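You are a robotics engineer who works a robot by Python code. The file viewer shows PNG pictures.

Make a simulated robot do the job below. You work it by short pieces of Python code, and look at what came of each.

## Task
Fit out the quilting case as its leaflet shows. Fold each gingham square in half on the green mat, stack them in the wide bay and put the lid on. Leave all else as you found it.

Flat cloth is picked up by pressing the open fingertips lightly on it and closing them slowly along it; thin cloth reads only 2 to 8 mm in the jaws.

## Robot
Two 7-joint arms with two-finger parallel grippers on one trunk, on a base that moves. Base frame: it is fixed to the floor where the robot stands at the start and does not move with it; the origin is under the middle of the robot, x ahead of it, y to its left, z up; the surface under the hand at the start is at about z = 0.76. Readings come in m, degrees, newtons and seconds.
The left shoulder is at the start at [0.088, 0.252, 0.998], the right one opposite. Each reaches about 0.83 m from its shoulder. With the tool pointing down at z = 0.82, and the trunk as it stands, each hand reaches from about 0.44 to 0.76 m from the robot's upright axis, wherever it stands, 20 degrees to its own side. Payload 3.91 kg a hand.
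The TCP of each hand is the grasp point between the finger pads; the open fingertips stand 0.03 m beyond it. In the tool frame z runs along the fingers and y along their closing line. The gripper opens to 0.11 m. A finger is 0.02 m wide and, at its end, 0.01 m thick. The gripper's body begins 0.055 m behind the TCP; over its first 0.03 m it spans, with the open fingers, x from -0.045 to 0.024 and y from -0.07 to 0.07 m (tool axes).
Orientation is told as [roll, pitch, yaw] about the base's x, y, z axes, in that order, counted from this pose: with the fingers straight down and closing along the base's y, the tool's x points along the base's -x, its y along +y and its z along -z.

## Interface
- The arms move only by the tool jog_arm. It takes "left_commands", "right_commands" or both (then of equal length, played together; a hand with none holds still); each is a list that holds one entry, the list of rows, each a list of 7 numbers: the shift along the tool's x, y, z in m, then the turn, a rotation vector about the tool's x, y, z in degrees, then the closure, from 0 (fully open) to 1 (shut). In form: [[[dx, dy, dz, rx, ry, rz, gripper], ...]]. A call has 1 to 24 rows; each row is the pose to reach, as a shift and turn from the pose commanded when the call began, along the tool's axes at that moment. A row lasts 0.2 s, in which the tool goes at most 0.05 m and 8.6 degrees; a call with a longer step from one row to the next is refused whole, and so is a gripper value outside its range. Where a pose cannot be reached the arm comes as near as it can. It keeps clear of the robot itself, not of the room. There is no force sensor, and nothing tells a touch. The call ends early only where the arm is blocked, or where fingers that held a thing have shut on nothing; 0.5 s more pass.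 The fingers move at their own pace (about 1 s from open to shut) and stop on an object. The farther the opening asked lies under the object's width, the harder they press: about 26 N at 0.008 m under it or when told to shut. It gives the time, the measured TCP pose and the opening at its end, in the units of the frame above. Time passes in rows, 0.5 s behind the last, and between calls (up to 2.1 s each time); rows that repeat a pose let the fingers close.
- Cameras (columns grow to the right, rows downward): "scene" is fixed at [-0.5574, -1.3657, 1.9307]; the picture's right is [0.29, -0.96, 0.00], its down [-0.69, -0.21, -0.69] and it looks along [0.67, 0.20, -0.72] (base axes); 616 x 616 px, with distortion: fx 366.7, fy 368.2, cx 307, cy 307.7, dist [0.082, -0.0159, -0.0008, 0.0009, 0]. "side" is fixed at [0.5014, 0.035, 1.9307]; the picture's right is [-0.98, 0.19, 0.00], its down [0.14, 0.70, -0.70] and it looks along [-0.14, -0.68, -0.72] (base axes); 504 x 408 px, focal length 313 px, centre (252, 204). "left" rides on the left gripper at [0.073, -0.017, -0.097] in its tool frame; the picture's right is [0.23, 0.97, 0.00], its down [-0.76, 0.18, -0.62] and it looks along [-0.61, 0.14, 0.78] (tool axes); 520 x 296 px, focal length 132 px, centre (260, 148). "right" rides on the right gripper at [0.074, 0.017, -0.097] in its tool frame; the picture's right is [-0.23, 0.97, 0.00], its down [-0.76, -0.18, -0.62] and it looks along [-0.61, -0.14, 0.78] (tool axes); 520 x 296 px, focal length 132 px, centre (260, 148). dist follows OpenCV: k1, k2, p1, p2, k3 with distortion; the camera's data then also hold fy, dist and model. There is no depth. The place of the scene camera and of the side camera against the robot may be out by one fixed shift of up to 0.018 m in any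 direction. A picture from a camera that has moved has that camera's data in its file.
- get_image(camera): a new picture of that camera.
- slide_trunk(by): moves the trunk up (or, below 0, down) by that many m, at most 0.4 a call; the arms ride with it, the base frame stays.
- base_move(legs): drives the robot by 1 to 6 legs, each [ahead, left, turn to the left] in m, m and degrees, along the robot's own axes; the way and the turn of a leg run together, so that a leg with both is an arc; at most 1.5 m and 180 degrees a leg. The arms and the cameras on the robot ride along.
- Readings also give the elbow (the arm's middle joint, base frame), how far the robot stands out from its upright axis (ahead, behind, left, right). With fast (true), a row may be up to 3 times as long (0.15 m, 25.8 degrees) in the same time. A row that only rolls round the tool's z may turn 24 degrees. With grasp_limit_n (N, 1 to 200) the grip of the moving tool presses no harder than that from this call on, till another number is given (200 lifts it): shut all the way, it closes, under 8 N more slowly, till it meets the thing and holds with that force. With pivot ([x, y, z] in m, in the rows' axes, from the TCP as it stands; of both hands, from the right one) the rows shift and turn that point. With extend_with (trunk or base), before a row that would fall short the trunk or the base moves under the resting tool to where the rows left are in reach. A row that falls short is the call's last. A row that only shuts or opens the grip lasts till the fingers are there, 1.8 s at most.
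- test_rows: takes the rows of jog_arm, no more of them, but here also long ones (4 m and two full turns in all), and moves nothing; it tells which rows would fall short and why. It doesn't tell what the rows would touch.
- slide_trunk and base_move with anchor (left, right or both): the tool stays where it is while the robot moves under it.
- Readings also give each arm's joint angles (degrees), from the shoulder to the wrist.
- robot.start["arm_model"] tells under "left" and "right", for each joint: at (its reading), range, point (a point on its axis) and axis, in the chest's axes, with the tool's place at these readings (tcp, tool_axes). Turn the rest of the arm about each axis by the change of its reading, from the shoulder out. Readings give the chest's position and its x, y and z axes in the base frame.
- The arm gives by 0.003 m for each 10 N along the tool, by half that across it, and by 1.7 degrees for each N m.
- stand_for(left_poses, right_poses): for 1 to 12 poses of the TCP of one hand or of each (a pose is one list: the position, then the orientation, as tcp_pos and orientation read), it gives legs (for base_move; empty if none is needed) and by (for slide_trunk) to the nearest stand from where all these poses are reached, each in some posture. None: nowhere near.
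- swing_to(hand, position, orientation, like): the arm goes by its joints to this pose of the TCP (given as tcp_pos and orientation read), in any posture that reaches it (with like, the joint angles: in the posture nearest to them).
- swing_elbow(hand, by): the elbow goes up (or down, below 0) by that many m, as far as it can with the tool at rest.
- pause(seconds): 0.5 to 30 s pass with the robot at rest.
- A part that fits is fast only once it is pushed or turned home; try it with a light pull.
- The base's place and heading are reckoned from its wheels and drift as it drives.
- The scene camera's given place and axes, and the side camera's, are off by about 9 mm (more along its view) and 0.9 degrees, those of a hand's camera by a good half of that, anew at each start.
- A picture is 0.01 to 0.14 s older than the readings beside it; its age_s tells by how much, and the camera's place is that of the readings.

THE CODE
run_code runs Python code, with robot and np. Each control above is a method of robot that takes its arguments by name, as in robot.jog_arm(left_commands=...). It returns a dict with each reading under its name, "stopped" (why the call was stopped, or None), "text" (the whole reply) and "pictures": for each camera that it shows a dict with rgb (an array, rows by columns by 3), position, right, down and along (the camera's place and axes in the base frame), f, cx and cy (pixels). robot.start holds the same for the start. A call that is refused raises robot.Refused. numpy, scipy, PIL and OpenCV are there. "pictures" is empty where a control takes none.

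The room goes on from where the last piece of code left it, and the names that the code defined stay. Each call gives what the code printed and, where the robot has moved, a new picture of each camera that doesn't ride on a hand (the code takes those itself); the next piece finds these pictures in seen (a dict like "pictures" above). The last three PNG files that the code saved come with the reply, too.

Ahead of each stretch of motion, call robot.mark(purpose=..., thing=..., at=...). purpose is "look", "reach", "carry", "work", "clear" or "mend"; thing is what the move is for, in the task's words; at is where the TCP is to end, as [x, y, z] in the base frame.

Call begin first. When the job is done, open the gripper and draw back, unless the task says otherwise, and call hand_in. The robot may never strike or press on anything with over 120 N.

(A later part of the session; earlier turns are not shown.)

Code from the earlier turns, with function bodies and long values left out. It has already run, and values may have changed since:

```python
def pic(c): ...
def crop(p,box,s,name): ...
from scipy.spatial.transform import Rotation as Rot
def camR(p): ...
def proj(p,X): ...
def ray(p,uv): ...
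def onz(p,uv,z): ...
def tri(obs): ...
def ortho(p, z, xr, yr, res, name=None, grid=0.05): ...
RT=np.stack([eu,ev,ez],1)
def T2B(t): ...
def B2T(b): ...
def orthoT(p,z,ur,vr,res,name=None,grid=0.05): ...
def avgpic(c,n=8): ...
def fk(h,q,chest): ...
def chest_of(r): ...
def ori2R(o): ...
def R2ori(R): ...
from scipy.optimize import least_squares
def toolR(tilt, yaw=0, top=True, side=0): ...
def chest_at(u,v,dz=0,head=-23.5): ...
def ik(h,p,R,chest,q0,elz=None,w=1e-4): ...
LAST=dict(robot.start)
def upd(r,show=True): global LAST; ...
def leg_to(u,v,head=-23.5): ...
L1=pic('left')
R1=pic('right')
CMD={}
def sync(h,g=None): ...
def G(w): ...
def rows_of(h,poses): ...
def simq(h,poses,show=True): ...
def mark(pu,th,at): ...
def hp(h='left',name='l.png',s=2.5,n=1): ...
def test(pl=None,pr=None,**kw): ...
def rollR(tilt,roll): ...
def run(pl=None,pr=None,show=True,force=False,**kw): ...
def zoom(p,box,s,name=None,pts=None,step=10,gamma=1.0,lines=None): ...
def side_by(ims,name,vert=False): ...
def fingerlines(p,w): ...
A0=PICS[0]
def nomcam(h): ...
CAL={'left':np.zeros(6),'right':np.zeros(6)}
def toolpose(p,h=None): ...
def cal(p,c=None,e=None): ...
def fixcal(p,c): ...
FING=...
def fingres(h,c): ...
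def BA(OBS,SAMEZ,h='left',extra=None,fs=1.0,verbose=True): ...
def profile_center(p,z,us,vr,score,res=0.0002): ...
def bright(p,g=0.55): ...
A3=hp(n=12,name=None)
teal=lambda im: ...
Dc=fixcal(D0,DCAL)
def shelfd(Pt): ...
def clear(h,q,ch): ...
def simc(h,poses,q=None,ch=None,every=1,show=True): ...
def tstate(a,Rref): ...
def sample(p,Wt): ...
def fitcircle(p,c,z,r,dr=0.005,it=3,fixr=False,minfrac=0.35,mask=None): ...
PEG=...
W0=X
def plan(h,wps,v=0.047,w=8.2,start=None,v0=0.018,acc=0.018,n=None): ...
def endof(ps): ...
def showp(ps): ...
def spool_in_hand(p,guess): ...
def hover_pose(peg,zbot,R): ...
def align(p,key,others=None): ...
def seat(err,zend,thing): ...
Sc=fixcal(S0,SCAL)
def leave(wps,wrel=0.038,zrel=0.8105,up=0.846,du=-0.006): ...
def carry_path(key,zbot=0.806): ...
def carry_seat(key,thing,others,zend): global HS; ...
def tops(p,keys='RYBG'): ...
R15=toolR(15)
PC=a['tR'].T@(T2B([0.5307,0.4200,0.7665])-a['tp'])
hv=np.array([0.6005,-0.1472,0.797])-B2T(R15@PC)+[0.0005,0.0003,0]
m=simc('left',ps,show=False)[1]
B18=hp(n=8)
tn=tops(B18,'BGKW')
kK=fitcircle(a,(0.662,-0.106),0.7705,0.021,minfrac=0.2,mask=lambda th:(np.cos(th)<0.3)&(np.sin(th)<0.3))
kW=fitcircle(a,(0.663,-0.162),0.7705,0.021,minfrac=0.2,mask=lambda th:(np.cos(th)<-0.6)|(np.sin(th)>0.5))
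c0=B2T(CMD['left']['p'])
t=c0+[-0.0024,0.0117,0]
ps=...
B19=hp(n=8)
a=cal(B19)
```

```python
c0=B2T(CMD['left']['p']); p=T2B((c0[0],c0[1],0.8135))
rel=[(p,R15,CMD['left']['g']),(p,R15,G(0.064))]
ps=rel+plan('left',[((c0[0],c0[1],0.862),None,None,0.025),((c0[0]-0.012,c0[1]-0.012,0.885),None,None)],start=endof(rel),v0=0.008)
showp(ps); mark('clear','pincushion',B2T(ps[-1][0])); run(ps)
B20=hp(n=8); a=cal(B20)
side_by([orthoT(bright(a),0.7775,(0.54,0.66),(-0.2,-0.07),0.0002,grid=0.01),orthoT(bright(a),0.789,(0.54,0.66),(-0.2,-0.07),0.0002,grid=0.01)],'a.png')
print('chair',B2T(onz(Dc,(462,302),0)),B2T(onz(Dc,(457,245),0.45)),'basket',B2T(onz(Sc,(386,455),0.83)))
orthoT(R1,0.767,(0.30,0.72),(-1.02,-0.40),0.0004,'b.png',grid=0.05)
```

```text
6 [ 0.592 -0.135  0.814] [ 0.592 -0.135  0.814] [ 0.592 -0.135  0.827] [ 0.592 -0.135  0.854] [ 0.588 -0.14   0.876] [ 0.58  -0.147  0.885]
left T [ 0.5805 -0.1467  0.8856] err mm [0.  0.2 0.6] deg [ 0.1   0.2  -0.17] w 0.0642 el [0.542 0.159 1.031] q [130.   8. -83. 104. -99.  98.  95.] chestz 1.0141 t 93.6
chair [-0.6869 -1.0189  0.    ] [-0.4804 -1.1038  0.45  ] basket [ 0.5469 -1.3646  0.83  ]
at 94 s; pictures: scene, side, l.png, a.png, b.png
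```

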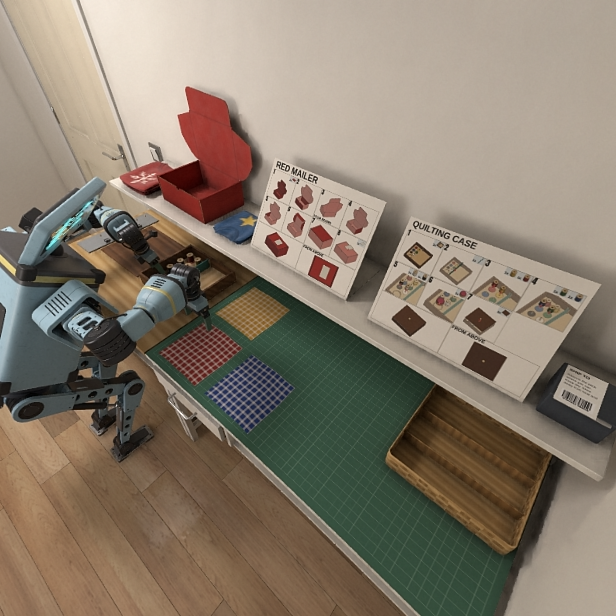

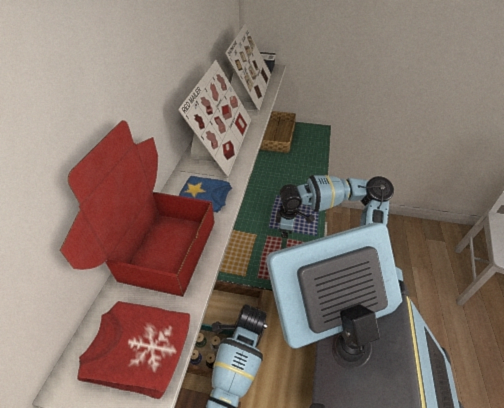

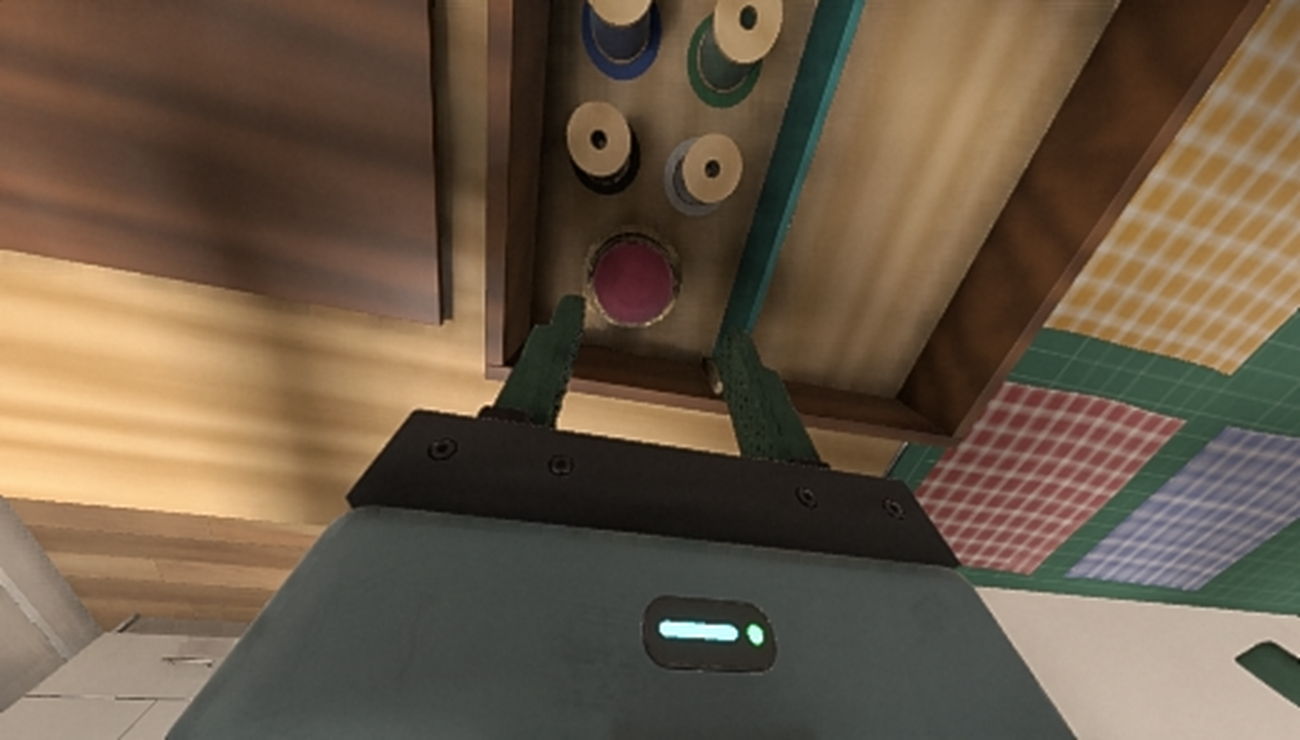

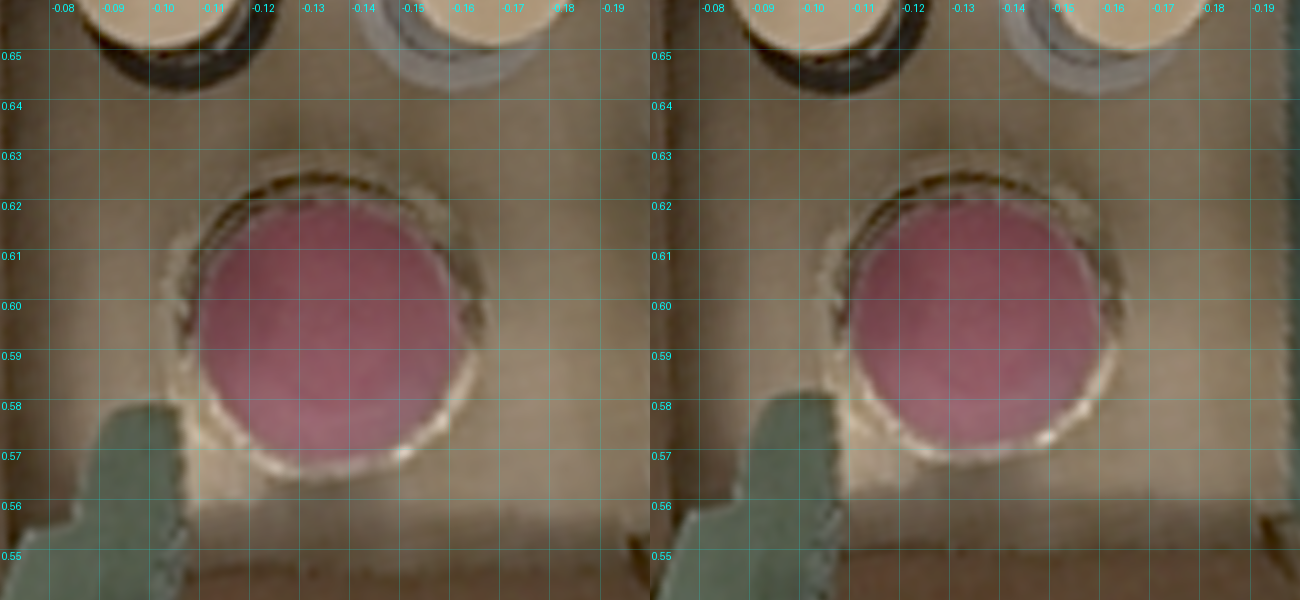

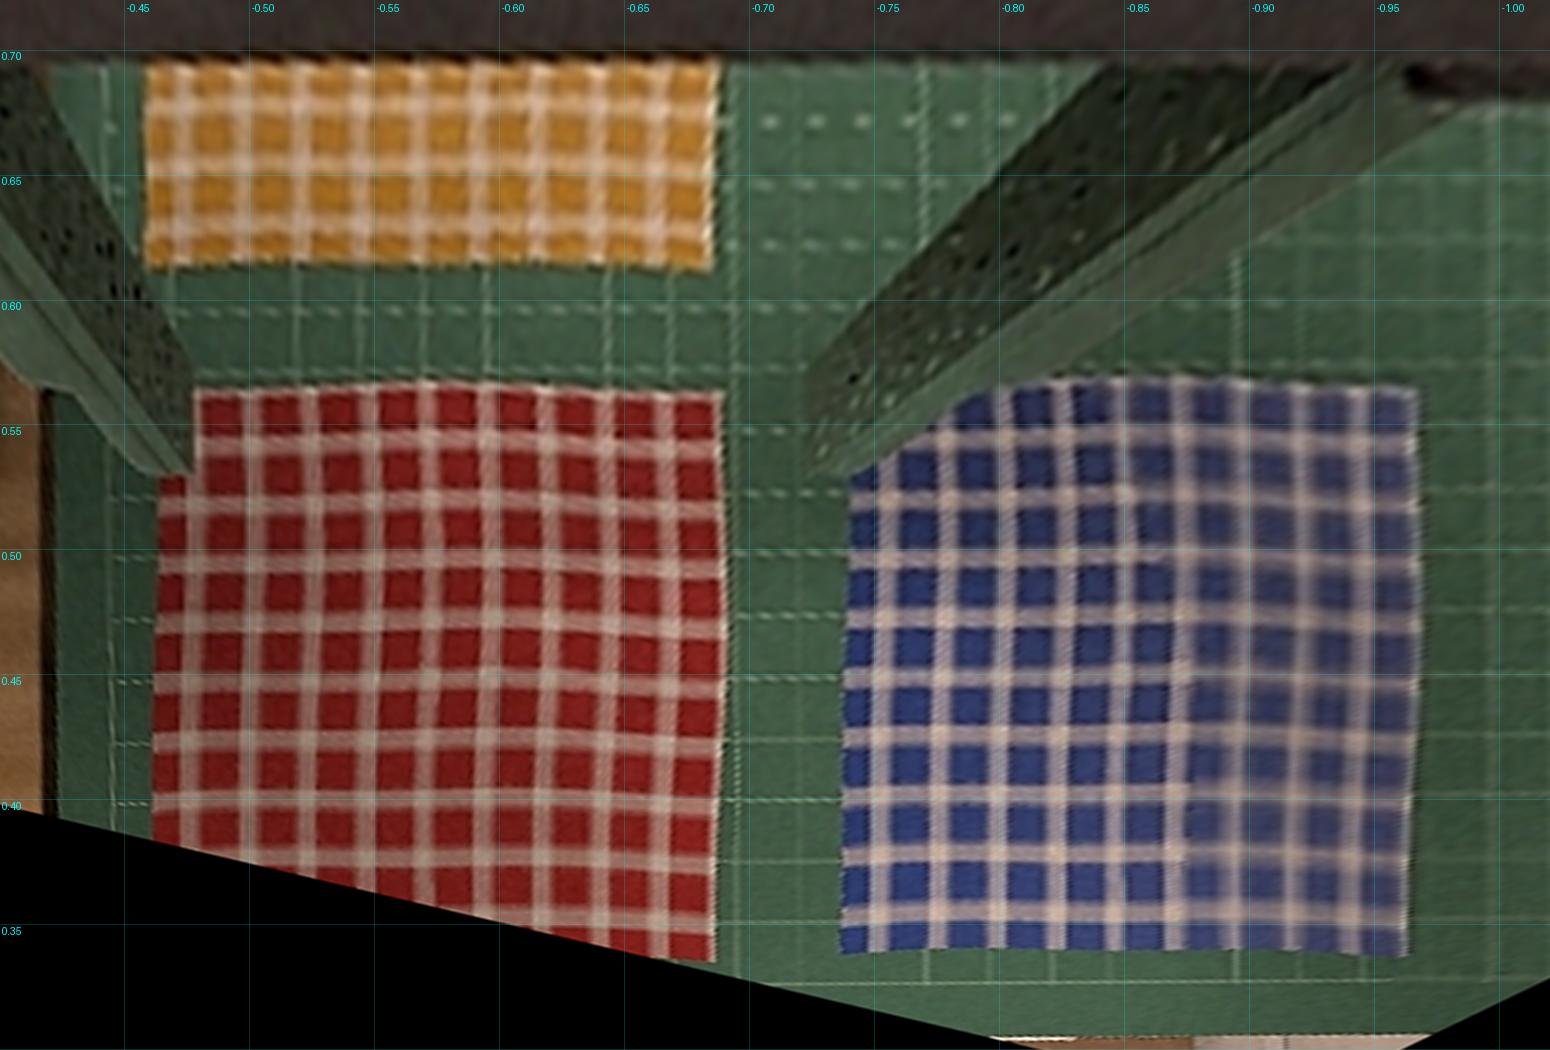

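```python
R1b=hp('right',None,n=6)
zoom(R1b,(150,90,370,190),7,'a.png',lines=fingerlines(cal(R1b),0.11),gamma=0.7)
def Rv(camdir,out=0,fw=0):
    # vertical tool, camera toward heading camdir (deg from +u); out: fingers lean toward +v by this; fw: toward +u
    return RT@Rot.from_euler('y',-fw,degrees=True).as_matrix()@Rot.from_euler('x',out,degrees=True).as_matrix()@RT.T@toolR(0,camdir)
def relT(p,ub,vb):
    x,y,h=LAST['robot x, y, heading']; b=B2T([x,y,0]); return (p[0]-ub+b[0],p[1]-vb+b[1],p[2])
def longtest(L,Rr):
    pl=[(T2B(p),R,g) for p,R,g in L] if L else None; pr=[(T2B(p),R,g) for p,R,g in Rr] if Rr else None
    return test(pl,pr)
sync('right',0.0)
for ub,vb in [(0.0,-0.72),(-0.03,-0.72),(0.0,-0.85)]:
  for nm,vl,vr in [('blue',-0.757,-0.945),('red',-0.48,-0.668)]:
    seqL=[((0.40,vl,0.86),Rv(-90),0.5),((0.36,vl,0.797),Rv(-90),0.5),((0.45,vl,0.89),Rv(-90),0.5),((0.54,vl,0.80),Rv(-90),0.5)]
    seqR=[((p[0],vr,p[2]),Rv(-90),g) for p,R,g in seqL]
    ch=chest_at(ub,vb)
    qL=ik('left',T2B(seqL[1][0]),seqL[1][1],ch,np.array(LAST['left_joint angles'])-[0,0,0,0,0,0,90],elz=1.0); qR=ik('right',T2B(seqR[1][0]),seqR[1][1],ch,np.array(LAST['right_joint angles']),elz=1.0)
    print(ub,vb,nm,qL[0].round(0),round(qL[1],4),qR[0].round(0),round(qR[1],4))
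    print('   ',longtest([(relT(p,ub,vb),R,g) for p,R,g in seqL],[(relT(p,ub,vb),R,g) for p,R,g in seqR]))
```

```text
0.0 -0.72 blue [126.   7. -92. 115. -90.  88.  17.] 0.0 [-53. 120.  86. 141.  88. -88.  -9.] 0.0
    every row is in reach
0.0 -0.72 red [127.  63. -94. 141. -92.  88. -12.] 0.0 [-59. 147.  90. 131.  83. -70.   9.] 0.1114
    every row is in reach
-0.03 -0.72 blue [126.   8. -92. 110. -90.  88.  12.] 0.0 [-53. 122.  86. 135.  89. -88. -13.] 0.0
    every row is in reach
-0.03 -0.72 red [127.  61. -94. 135. -91.  88. -16.] 0.0 [-59. 147.  90. 128.  83. -69.   5.] 0.111
    every row is in reach
0.0 -0.85 blue [127.  31. -93. 132. -91.  88.  11.] 0.0 [-56. 147.  90. 133.  88. -90.  10.] 0.0038
    every row is in reach
0.0 -0.85 red [ 135.   87. -102.  136.  -92.   88.  -41.] 0.0 [-64. 147.  90. 130.  76. -55.   9.] 0.2114
    right hand would fall short: row 1, 2, 3, 4 (row 1: the arm would meet the robot's body; short by 0.036 m and 5.0 degrees; no clear posture reaches the last pose from here; it does with the base 0.071 m ahead and 0.071 to the left and the trunk moved by 0.15; with extend_with the robot looks for a place from which the rows are in reach)
at 94 s; pictures: scene, side, a.png
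```

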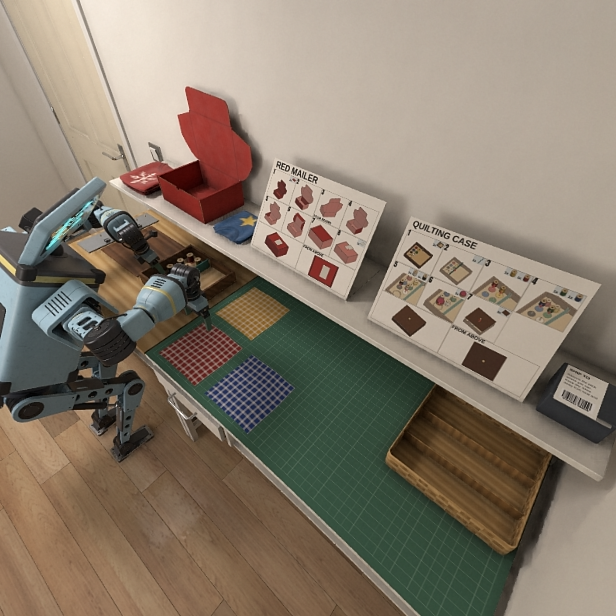

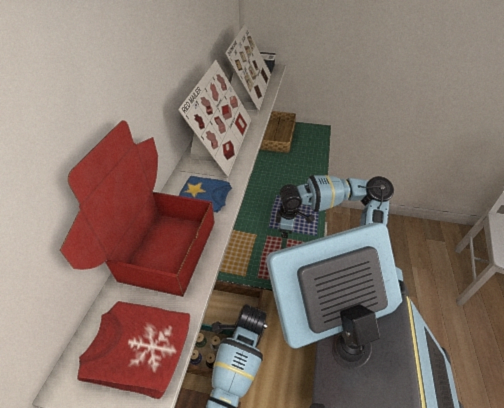

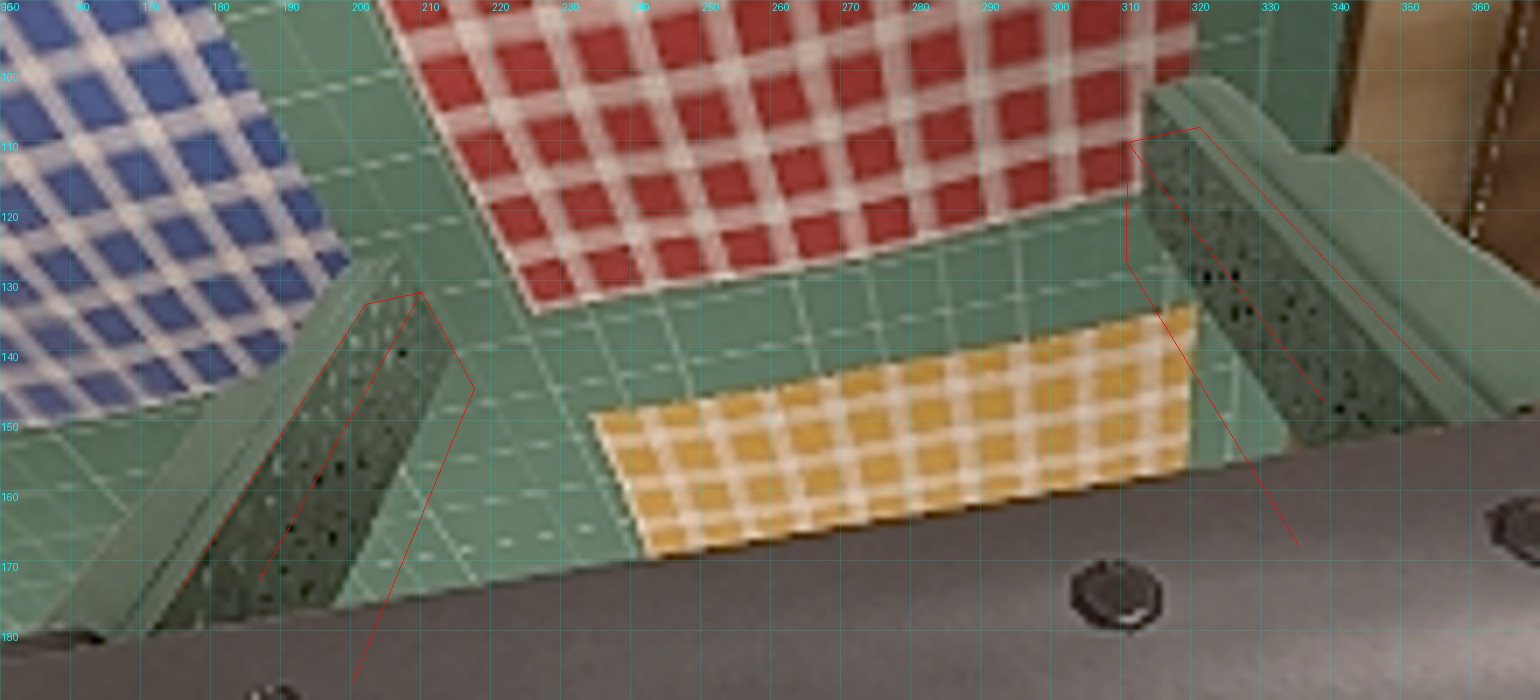

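```python
FING['right']=[((0.01,-0.055,0.03),(207,126.5)),((-0.01,-0.055,0.03),(215,140)),((0.01,0.055,0.03),(313.3,103)),((-0.01,0.055,0.03),(313.3,121))]
q=cal(R1); o={}
for k in PEG:
    f=fitcircle(q,PEG[k],0.7705,0.021,dr=0.008,minfrac=0.35)
    if f: o['d'+k]=tuple(proj(q,T2B([*f[0],0.7705]))); print(k,f)
o['cNRt']=(921/2.5,231/2.5); o['cNRb']=(897/2.5,229/2.5); o['cFRt']=None; o.pop('cFRt'); o.pop('cNRt')
def fr(x):
    qq=cal(R1,x[:6],x[6:]); d=proj(qq,T2B([W0[k] for k in o]))-np.array(list(o.values()))
    return np.r_[d.ravel()/0.7,fingres('right',x[:6]),x[:3]/0.004,x[3:6]/0.007,x[6:9]/0.0025,x[9:]/0.004]
s=least_squares(fr,np.zeros(12),x_scale=0.01,loss='soft_l1'); print((s.x[:3]*1000).round(1),np.degrees(s.x[3:6]).round(2),(B2T(s.x[6:9])*1000).round(1),s.fun[:22].round(1))
CAL['right']=s.x[:6].copy()
leg=leg_to(-0.02,-0.72); print(leg)
mark('reach','blue gingham square',(0.444,-0.765,0.885))
r=upd(robot.base_move(legs=[leg])); print(B2T([*r['robot x, y, heading'][:2],0])); sync('left');sync('right')
C1=hp('left','l.png',n=4); C1r=hp('right','r.png',n=4)
orthoT(cal(C1),0.767,(0.30,0.72),(-1.02,-0.40),0.0005,'a.png',grid=0.05)
```

```text
G (array([ 0.7173, -0.1647]), np.float64(0.020886250572385977), np.int64(44))
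K (array([ 0.6581, -0.1086]), np.float64(0.020774941258237572), np.int64(44))
W (array([ 0.6593, -0.1661]), np.float64(0.021443068877664753), np.int64(48))
[-8.5 -0.5  2.6] [ 0.2  -0.08  0.28] [ 1.8 -0.8 -0.2] [-0.4 -0.1  0.1  0.2 -0.1 -0.1  0.2  0.2  0.1 -0.4  0.3  0.9 -0.  -0.5 -0.3  0.2 -2.1 -0.1  0.7  0.5 -0.2  0.7]
[-0.13363073712483337, -0.6182093982996588, 0.6000000000000014]
STOPPED: stopped in leg 1: the robot was blocked (the scanner: something stands in the base's way); the commanded pose is now the measured one
left T [ 0.5522 -0.2697  0.8853] w 0.0642 elbowT [0.513 0.037 1.031] q [129.8, 8.2, -82.7, 104.6, -98.8, 98.2, 95.3] ori [0.0, 14.8, 156.3]
right T [ 0.4535 -0.7041  0.9474] w 0.11 elbowT [ 0.156 -0.788  1.138] q [55.7, 114.8, -11.6, 118.7, 115.0, -87.4, 20.8] ori [-0.1, -0.1, -23.5]
t 99.4 base [-0.0082, -0.2479, -23.8] chest [0.0571, -0.2769, 1.0141]
[ 0.0913 -0.2306  0.    ]
at 99 s; pictures: scene, side, l.png, r.png, a.png
```

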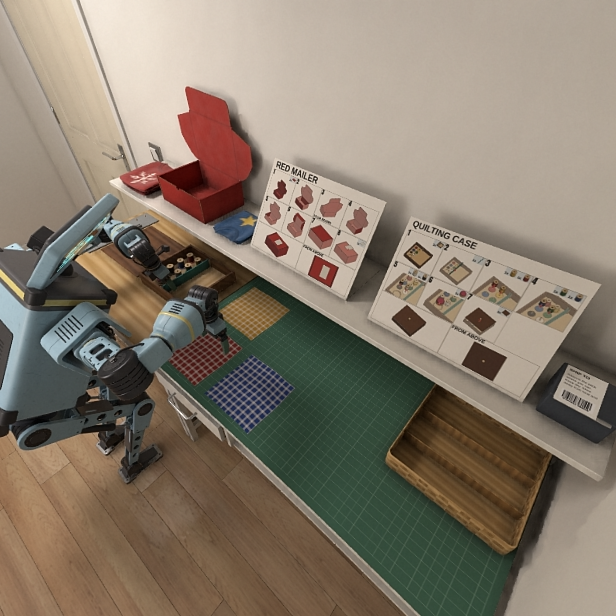

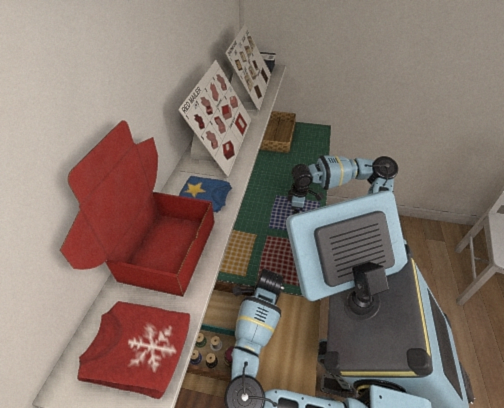

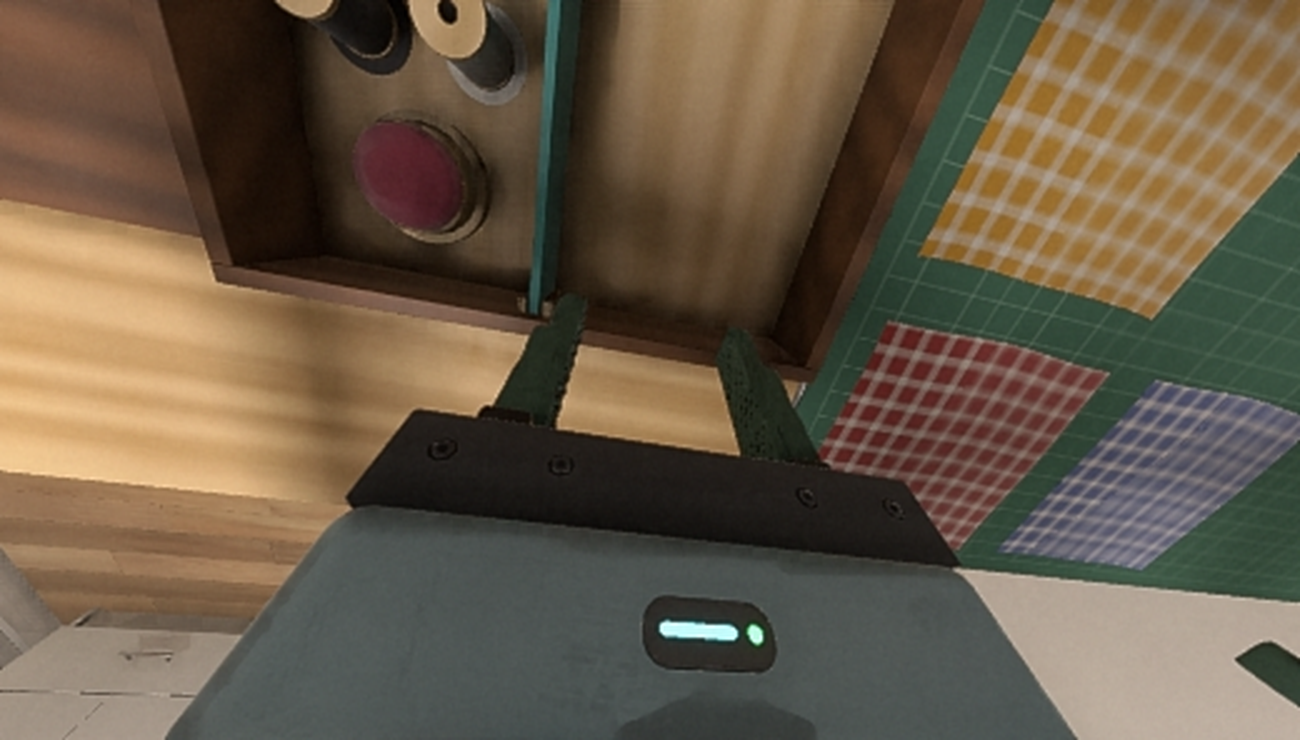

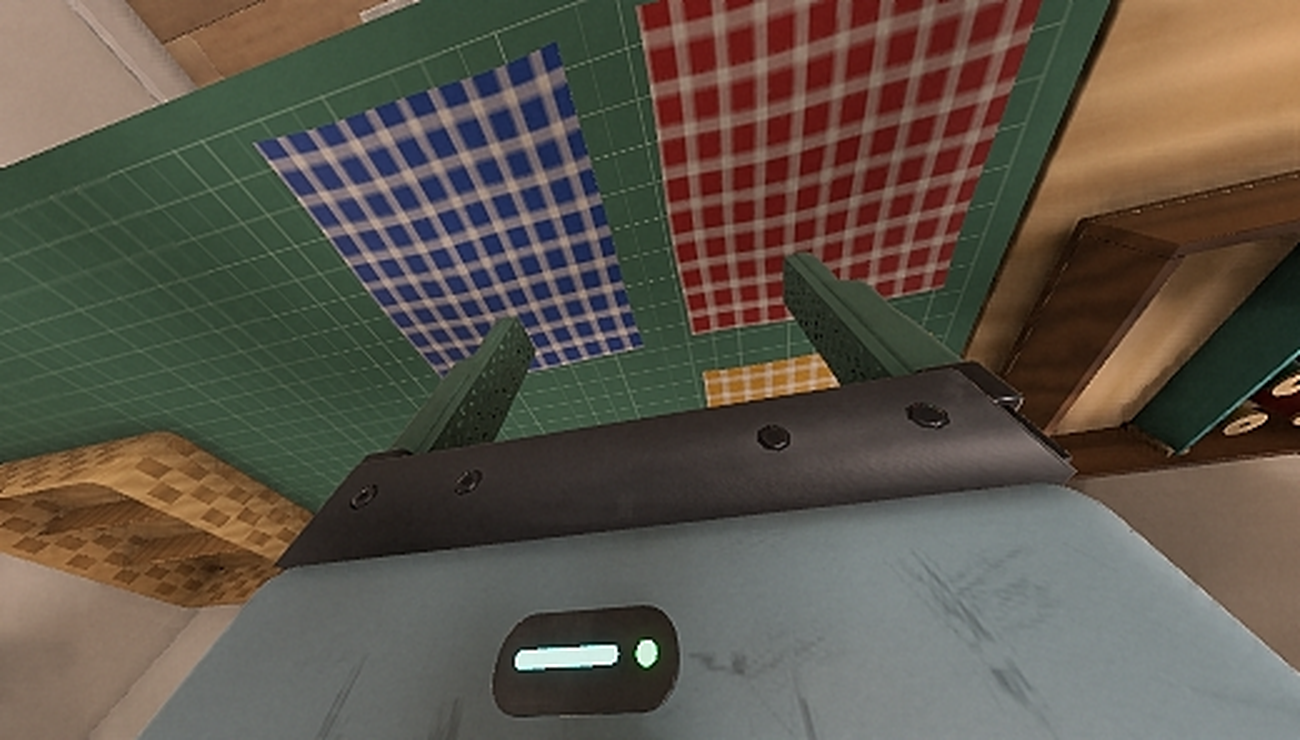

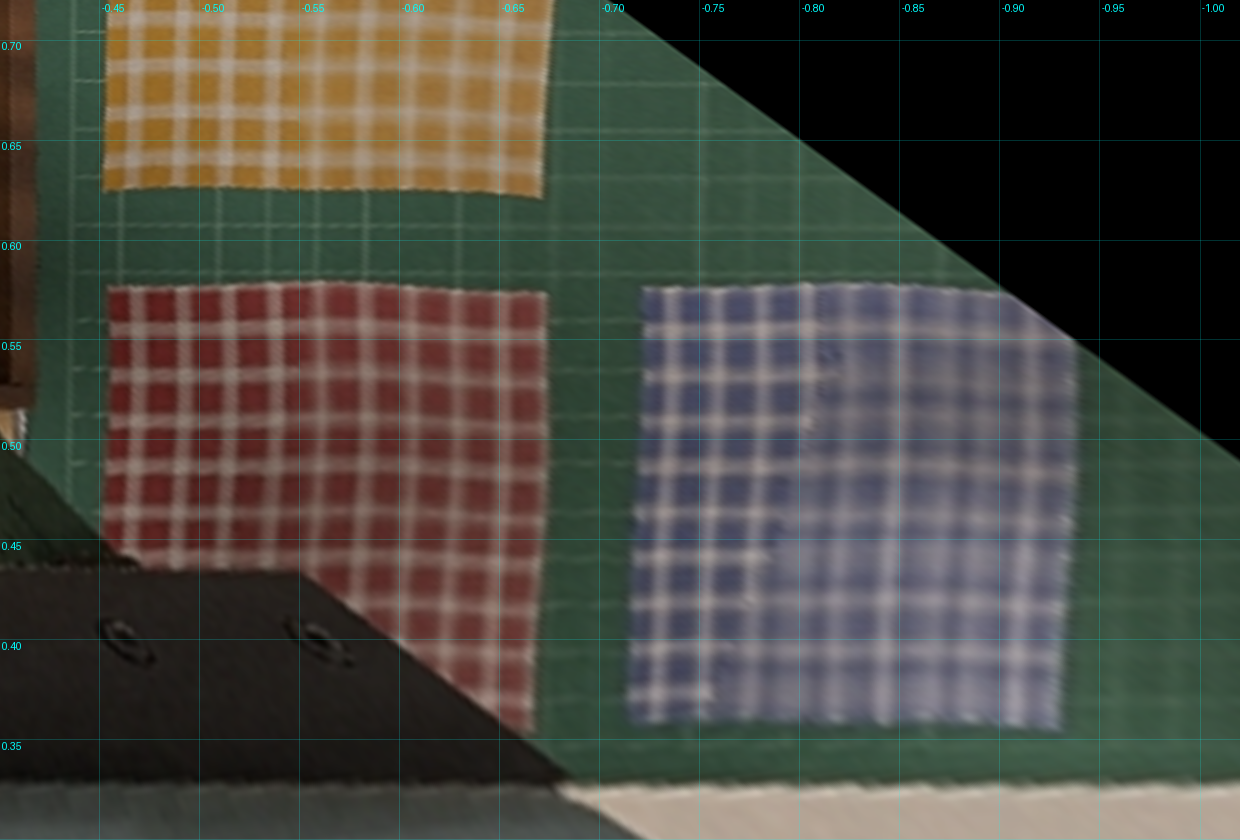

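```python
x,y,h=LAST['robot x, y, heading']; b=B2T([x,y,0]); print(b,h)
legs=[[float(-0.02-b[0]),-0.08,0.3],[0.0,float(-0.72-b[1]+0.08),0.0]]
mark('reach','blue gingham square',(0.444,-0.765,0.885))
r=upd(robot.base_move(legs=legs)); print(B2T([*r['robot x, y, heading'][:2],0])); sync('left');sync('right')
C1=hp('left','l.png',n=4); C1r=hp('right','r.png',n=4)
side_by([orthoT(cal(C1),0.765,(0.30,0.72),(-1.02,-0.40),0.0005,grid=0.05),orthoT(cal(C1r),0.765,(0.30,0.62),(-1.32,-0.70),0.0005,grid=0.05)],'a.png',True)
```

```text
[ 0.0913 -0.2306  0.    ] -23.8
left T [ 0.4412 -0.7392  0.8852] w 0.0642 elbowT [ 0.403 -0.432  1.031] q [129.8, 8.2, -82.7, 104.6, -98.8, 98.2, 95.3] ori [-0.1, 14.8, 156.1]
right T [ 0.3412 -1.173   0.9471] w 0.11 elbowT [ 0.043 -1.256  1.138] q [55.7, 114.8, -11.6, 118.7, 115.0, -87.4, 20.8] ori [0.0, -0.1, -23.7]
t 104.3 base [-0.2939, -0.6333, -24.0] chest [-0.2314, -0.6618, 1.0141]
[-0.017 -0.698  0.   ]
at 104 s; pictures: scene, side, l.png, r.png, a.png
```

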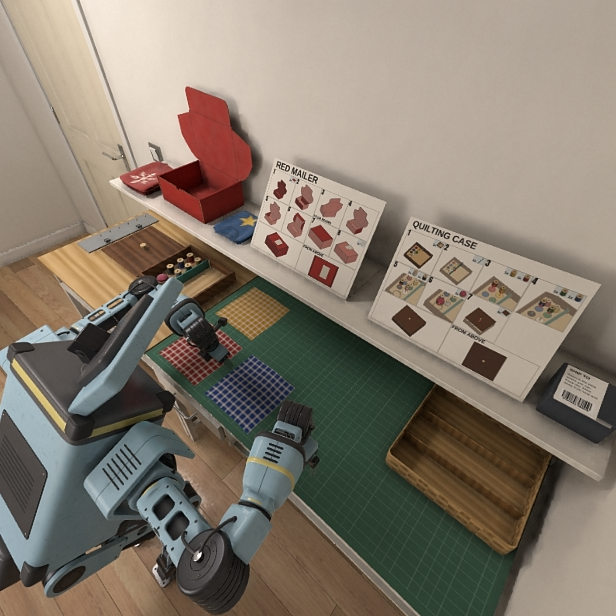

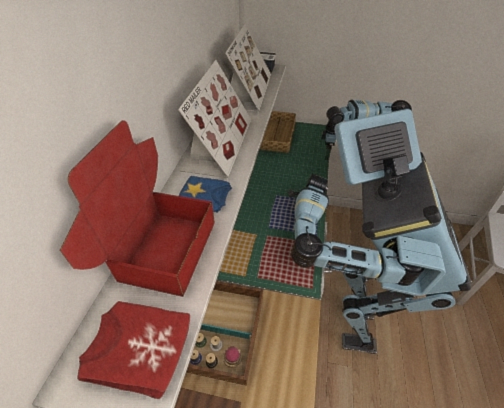

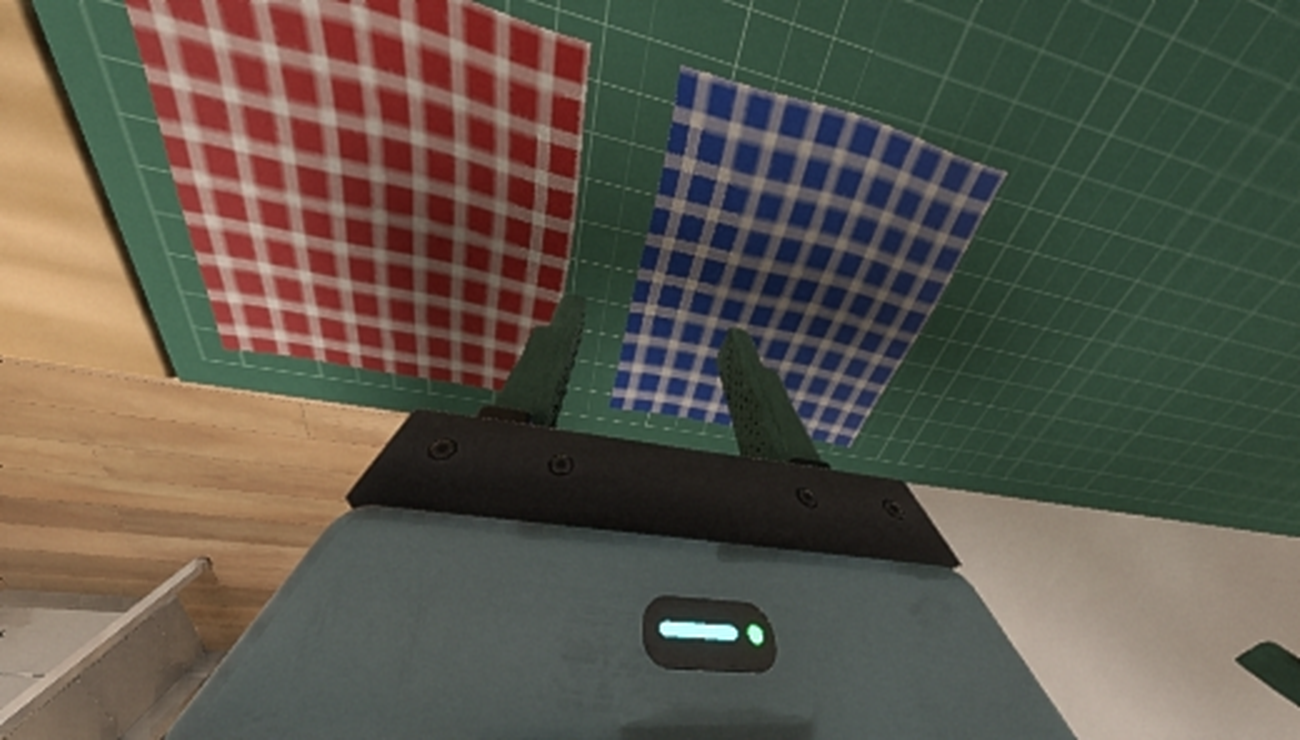

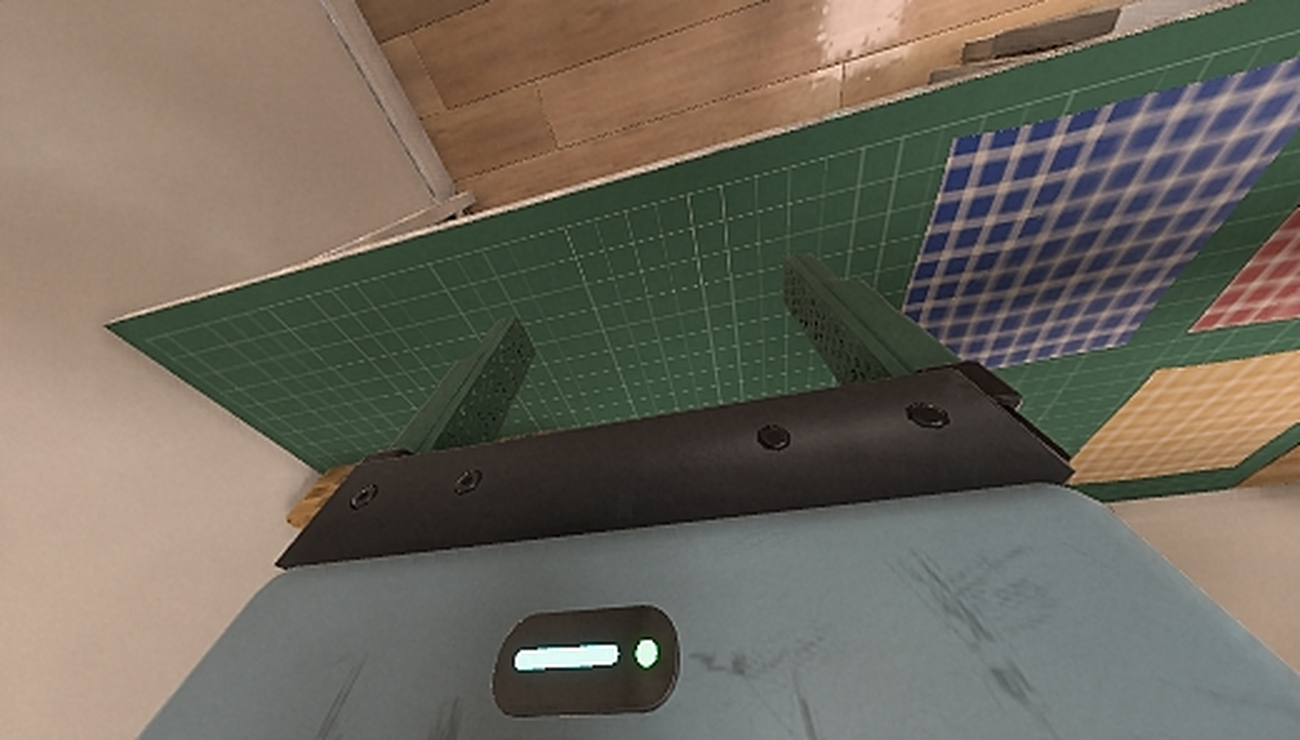

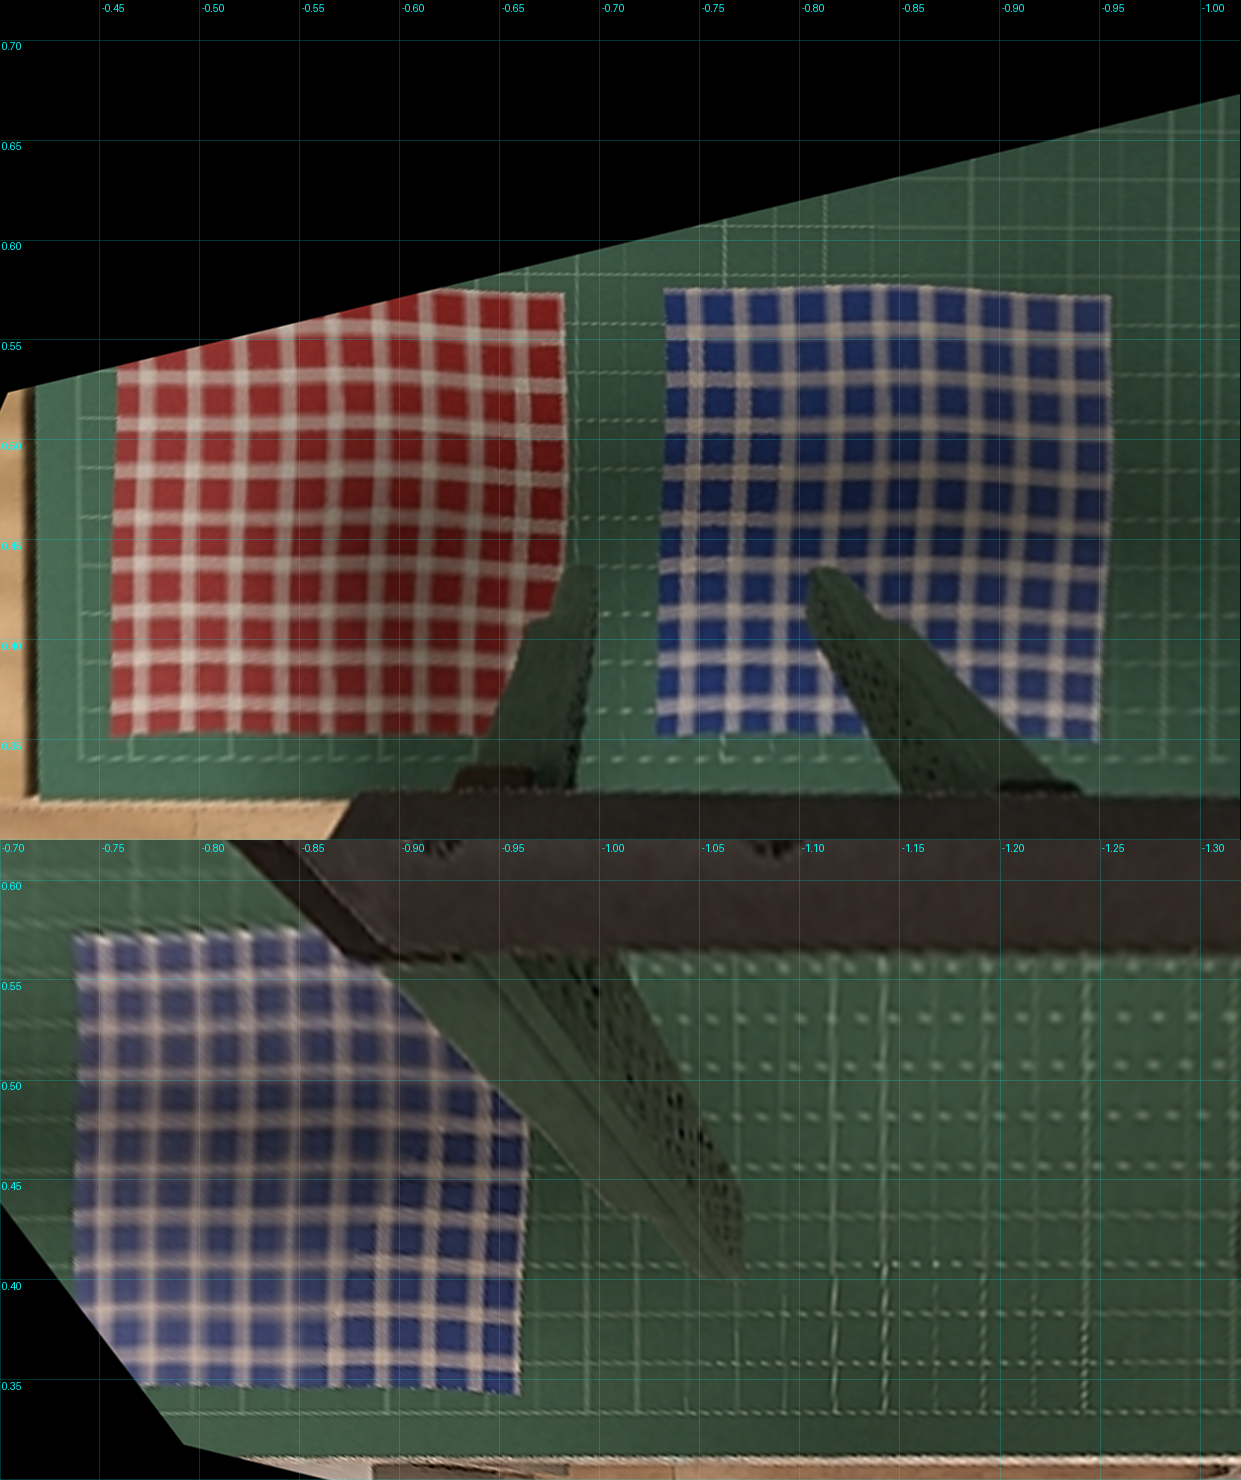

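```python
RV=Rv(-90)
def both(wl,wr,**kw):
    n=max(len(plan('left',wl,**kw)),len(plan('right',wr,**kw)))
    return plan('left',wl,n=n,**kw),plan('right',wr,n=n,**kw)
tl=(0.374,-0.748,0.825); tr=(0.368,-0.941,0.825)
pl,pr=both([((0.39,-0.745,0.85),Rv(-70,0,3),G(0.048)),(tl,RV,G(0.046))],[((0.362,-1.0,0.865),Rv(-110),G(0.06)),(tr,RV,G(0.046))])
print(len(pl),test(pl,pr))
mark('reach','blue gingham square',tl)
r=run(pl,pr)
C2=hp('left','l.png',n=4); C2r=hp('right','r.png',n=4)
side_by([orthoT(cal(C2),0.7645,(0.30,0.62),(-0.92,-0.68),0.0004,grid=0.02),orthoT(cal(C2r),0.7645,(0.30,0.62),(-1.10,-0.84),0.0004,grid=0.02)],'a.png')
```

```text
13 every row is in reach
left T [ 0.3737 -0.7489  0.8252] err mm [-0.3 -0.9  0.2] deg [ 0.  -0.3  0.1] w 0.0451 el [ 0.404 -0.443  0.989] q [123.   6. -85. 107. -92.  95.  12.] chestz 1.0147 t 108.3
right T [ 0.3674 -0.9401  0.8245] err mm [-0.6  0.9 -0.5] deg [0.1 0.1 0. ] w 0.0451 el [ 0.245 -1.175  1.173] q [ -6. 135.  36. 135. 105. -58. -21.] chestz 1.0147 t 108.3
at 108 s; pictures: scene, side, l.png, r.png, a.png
```

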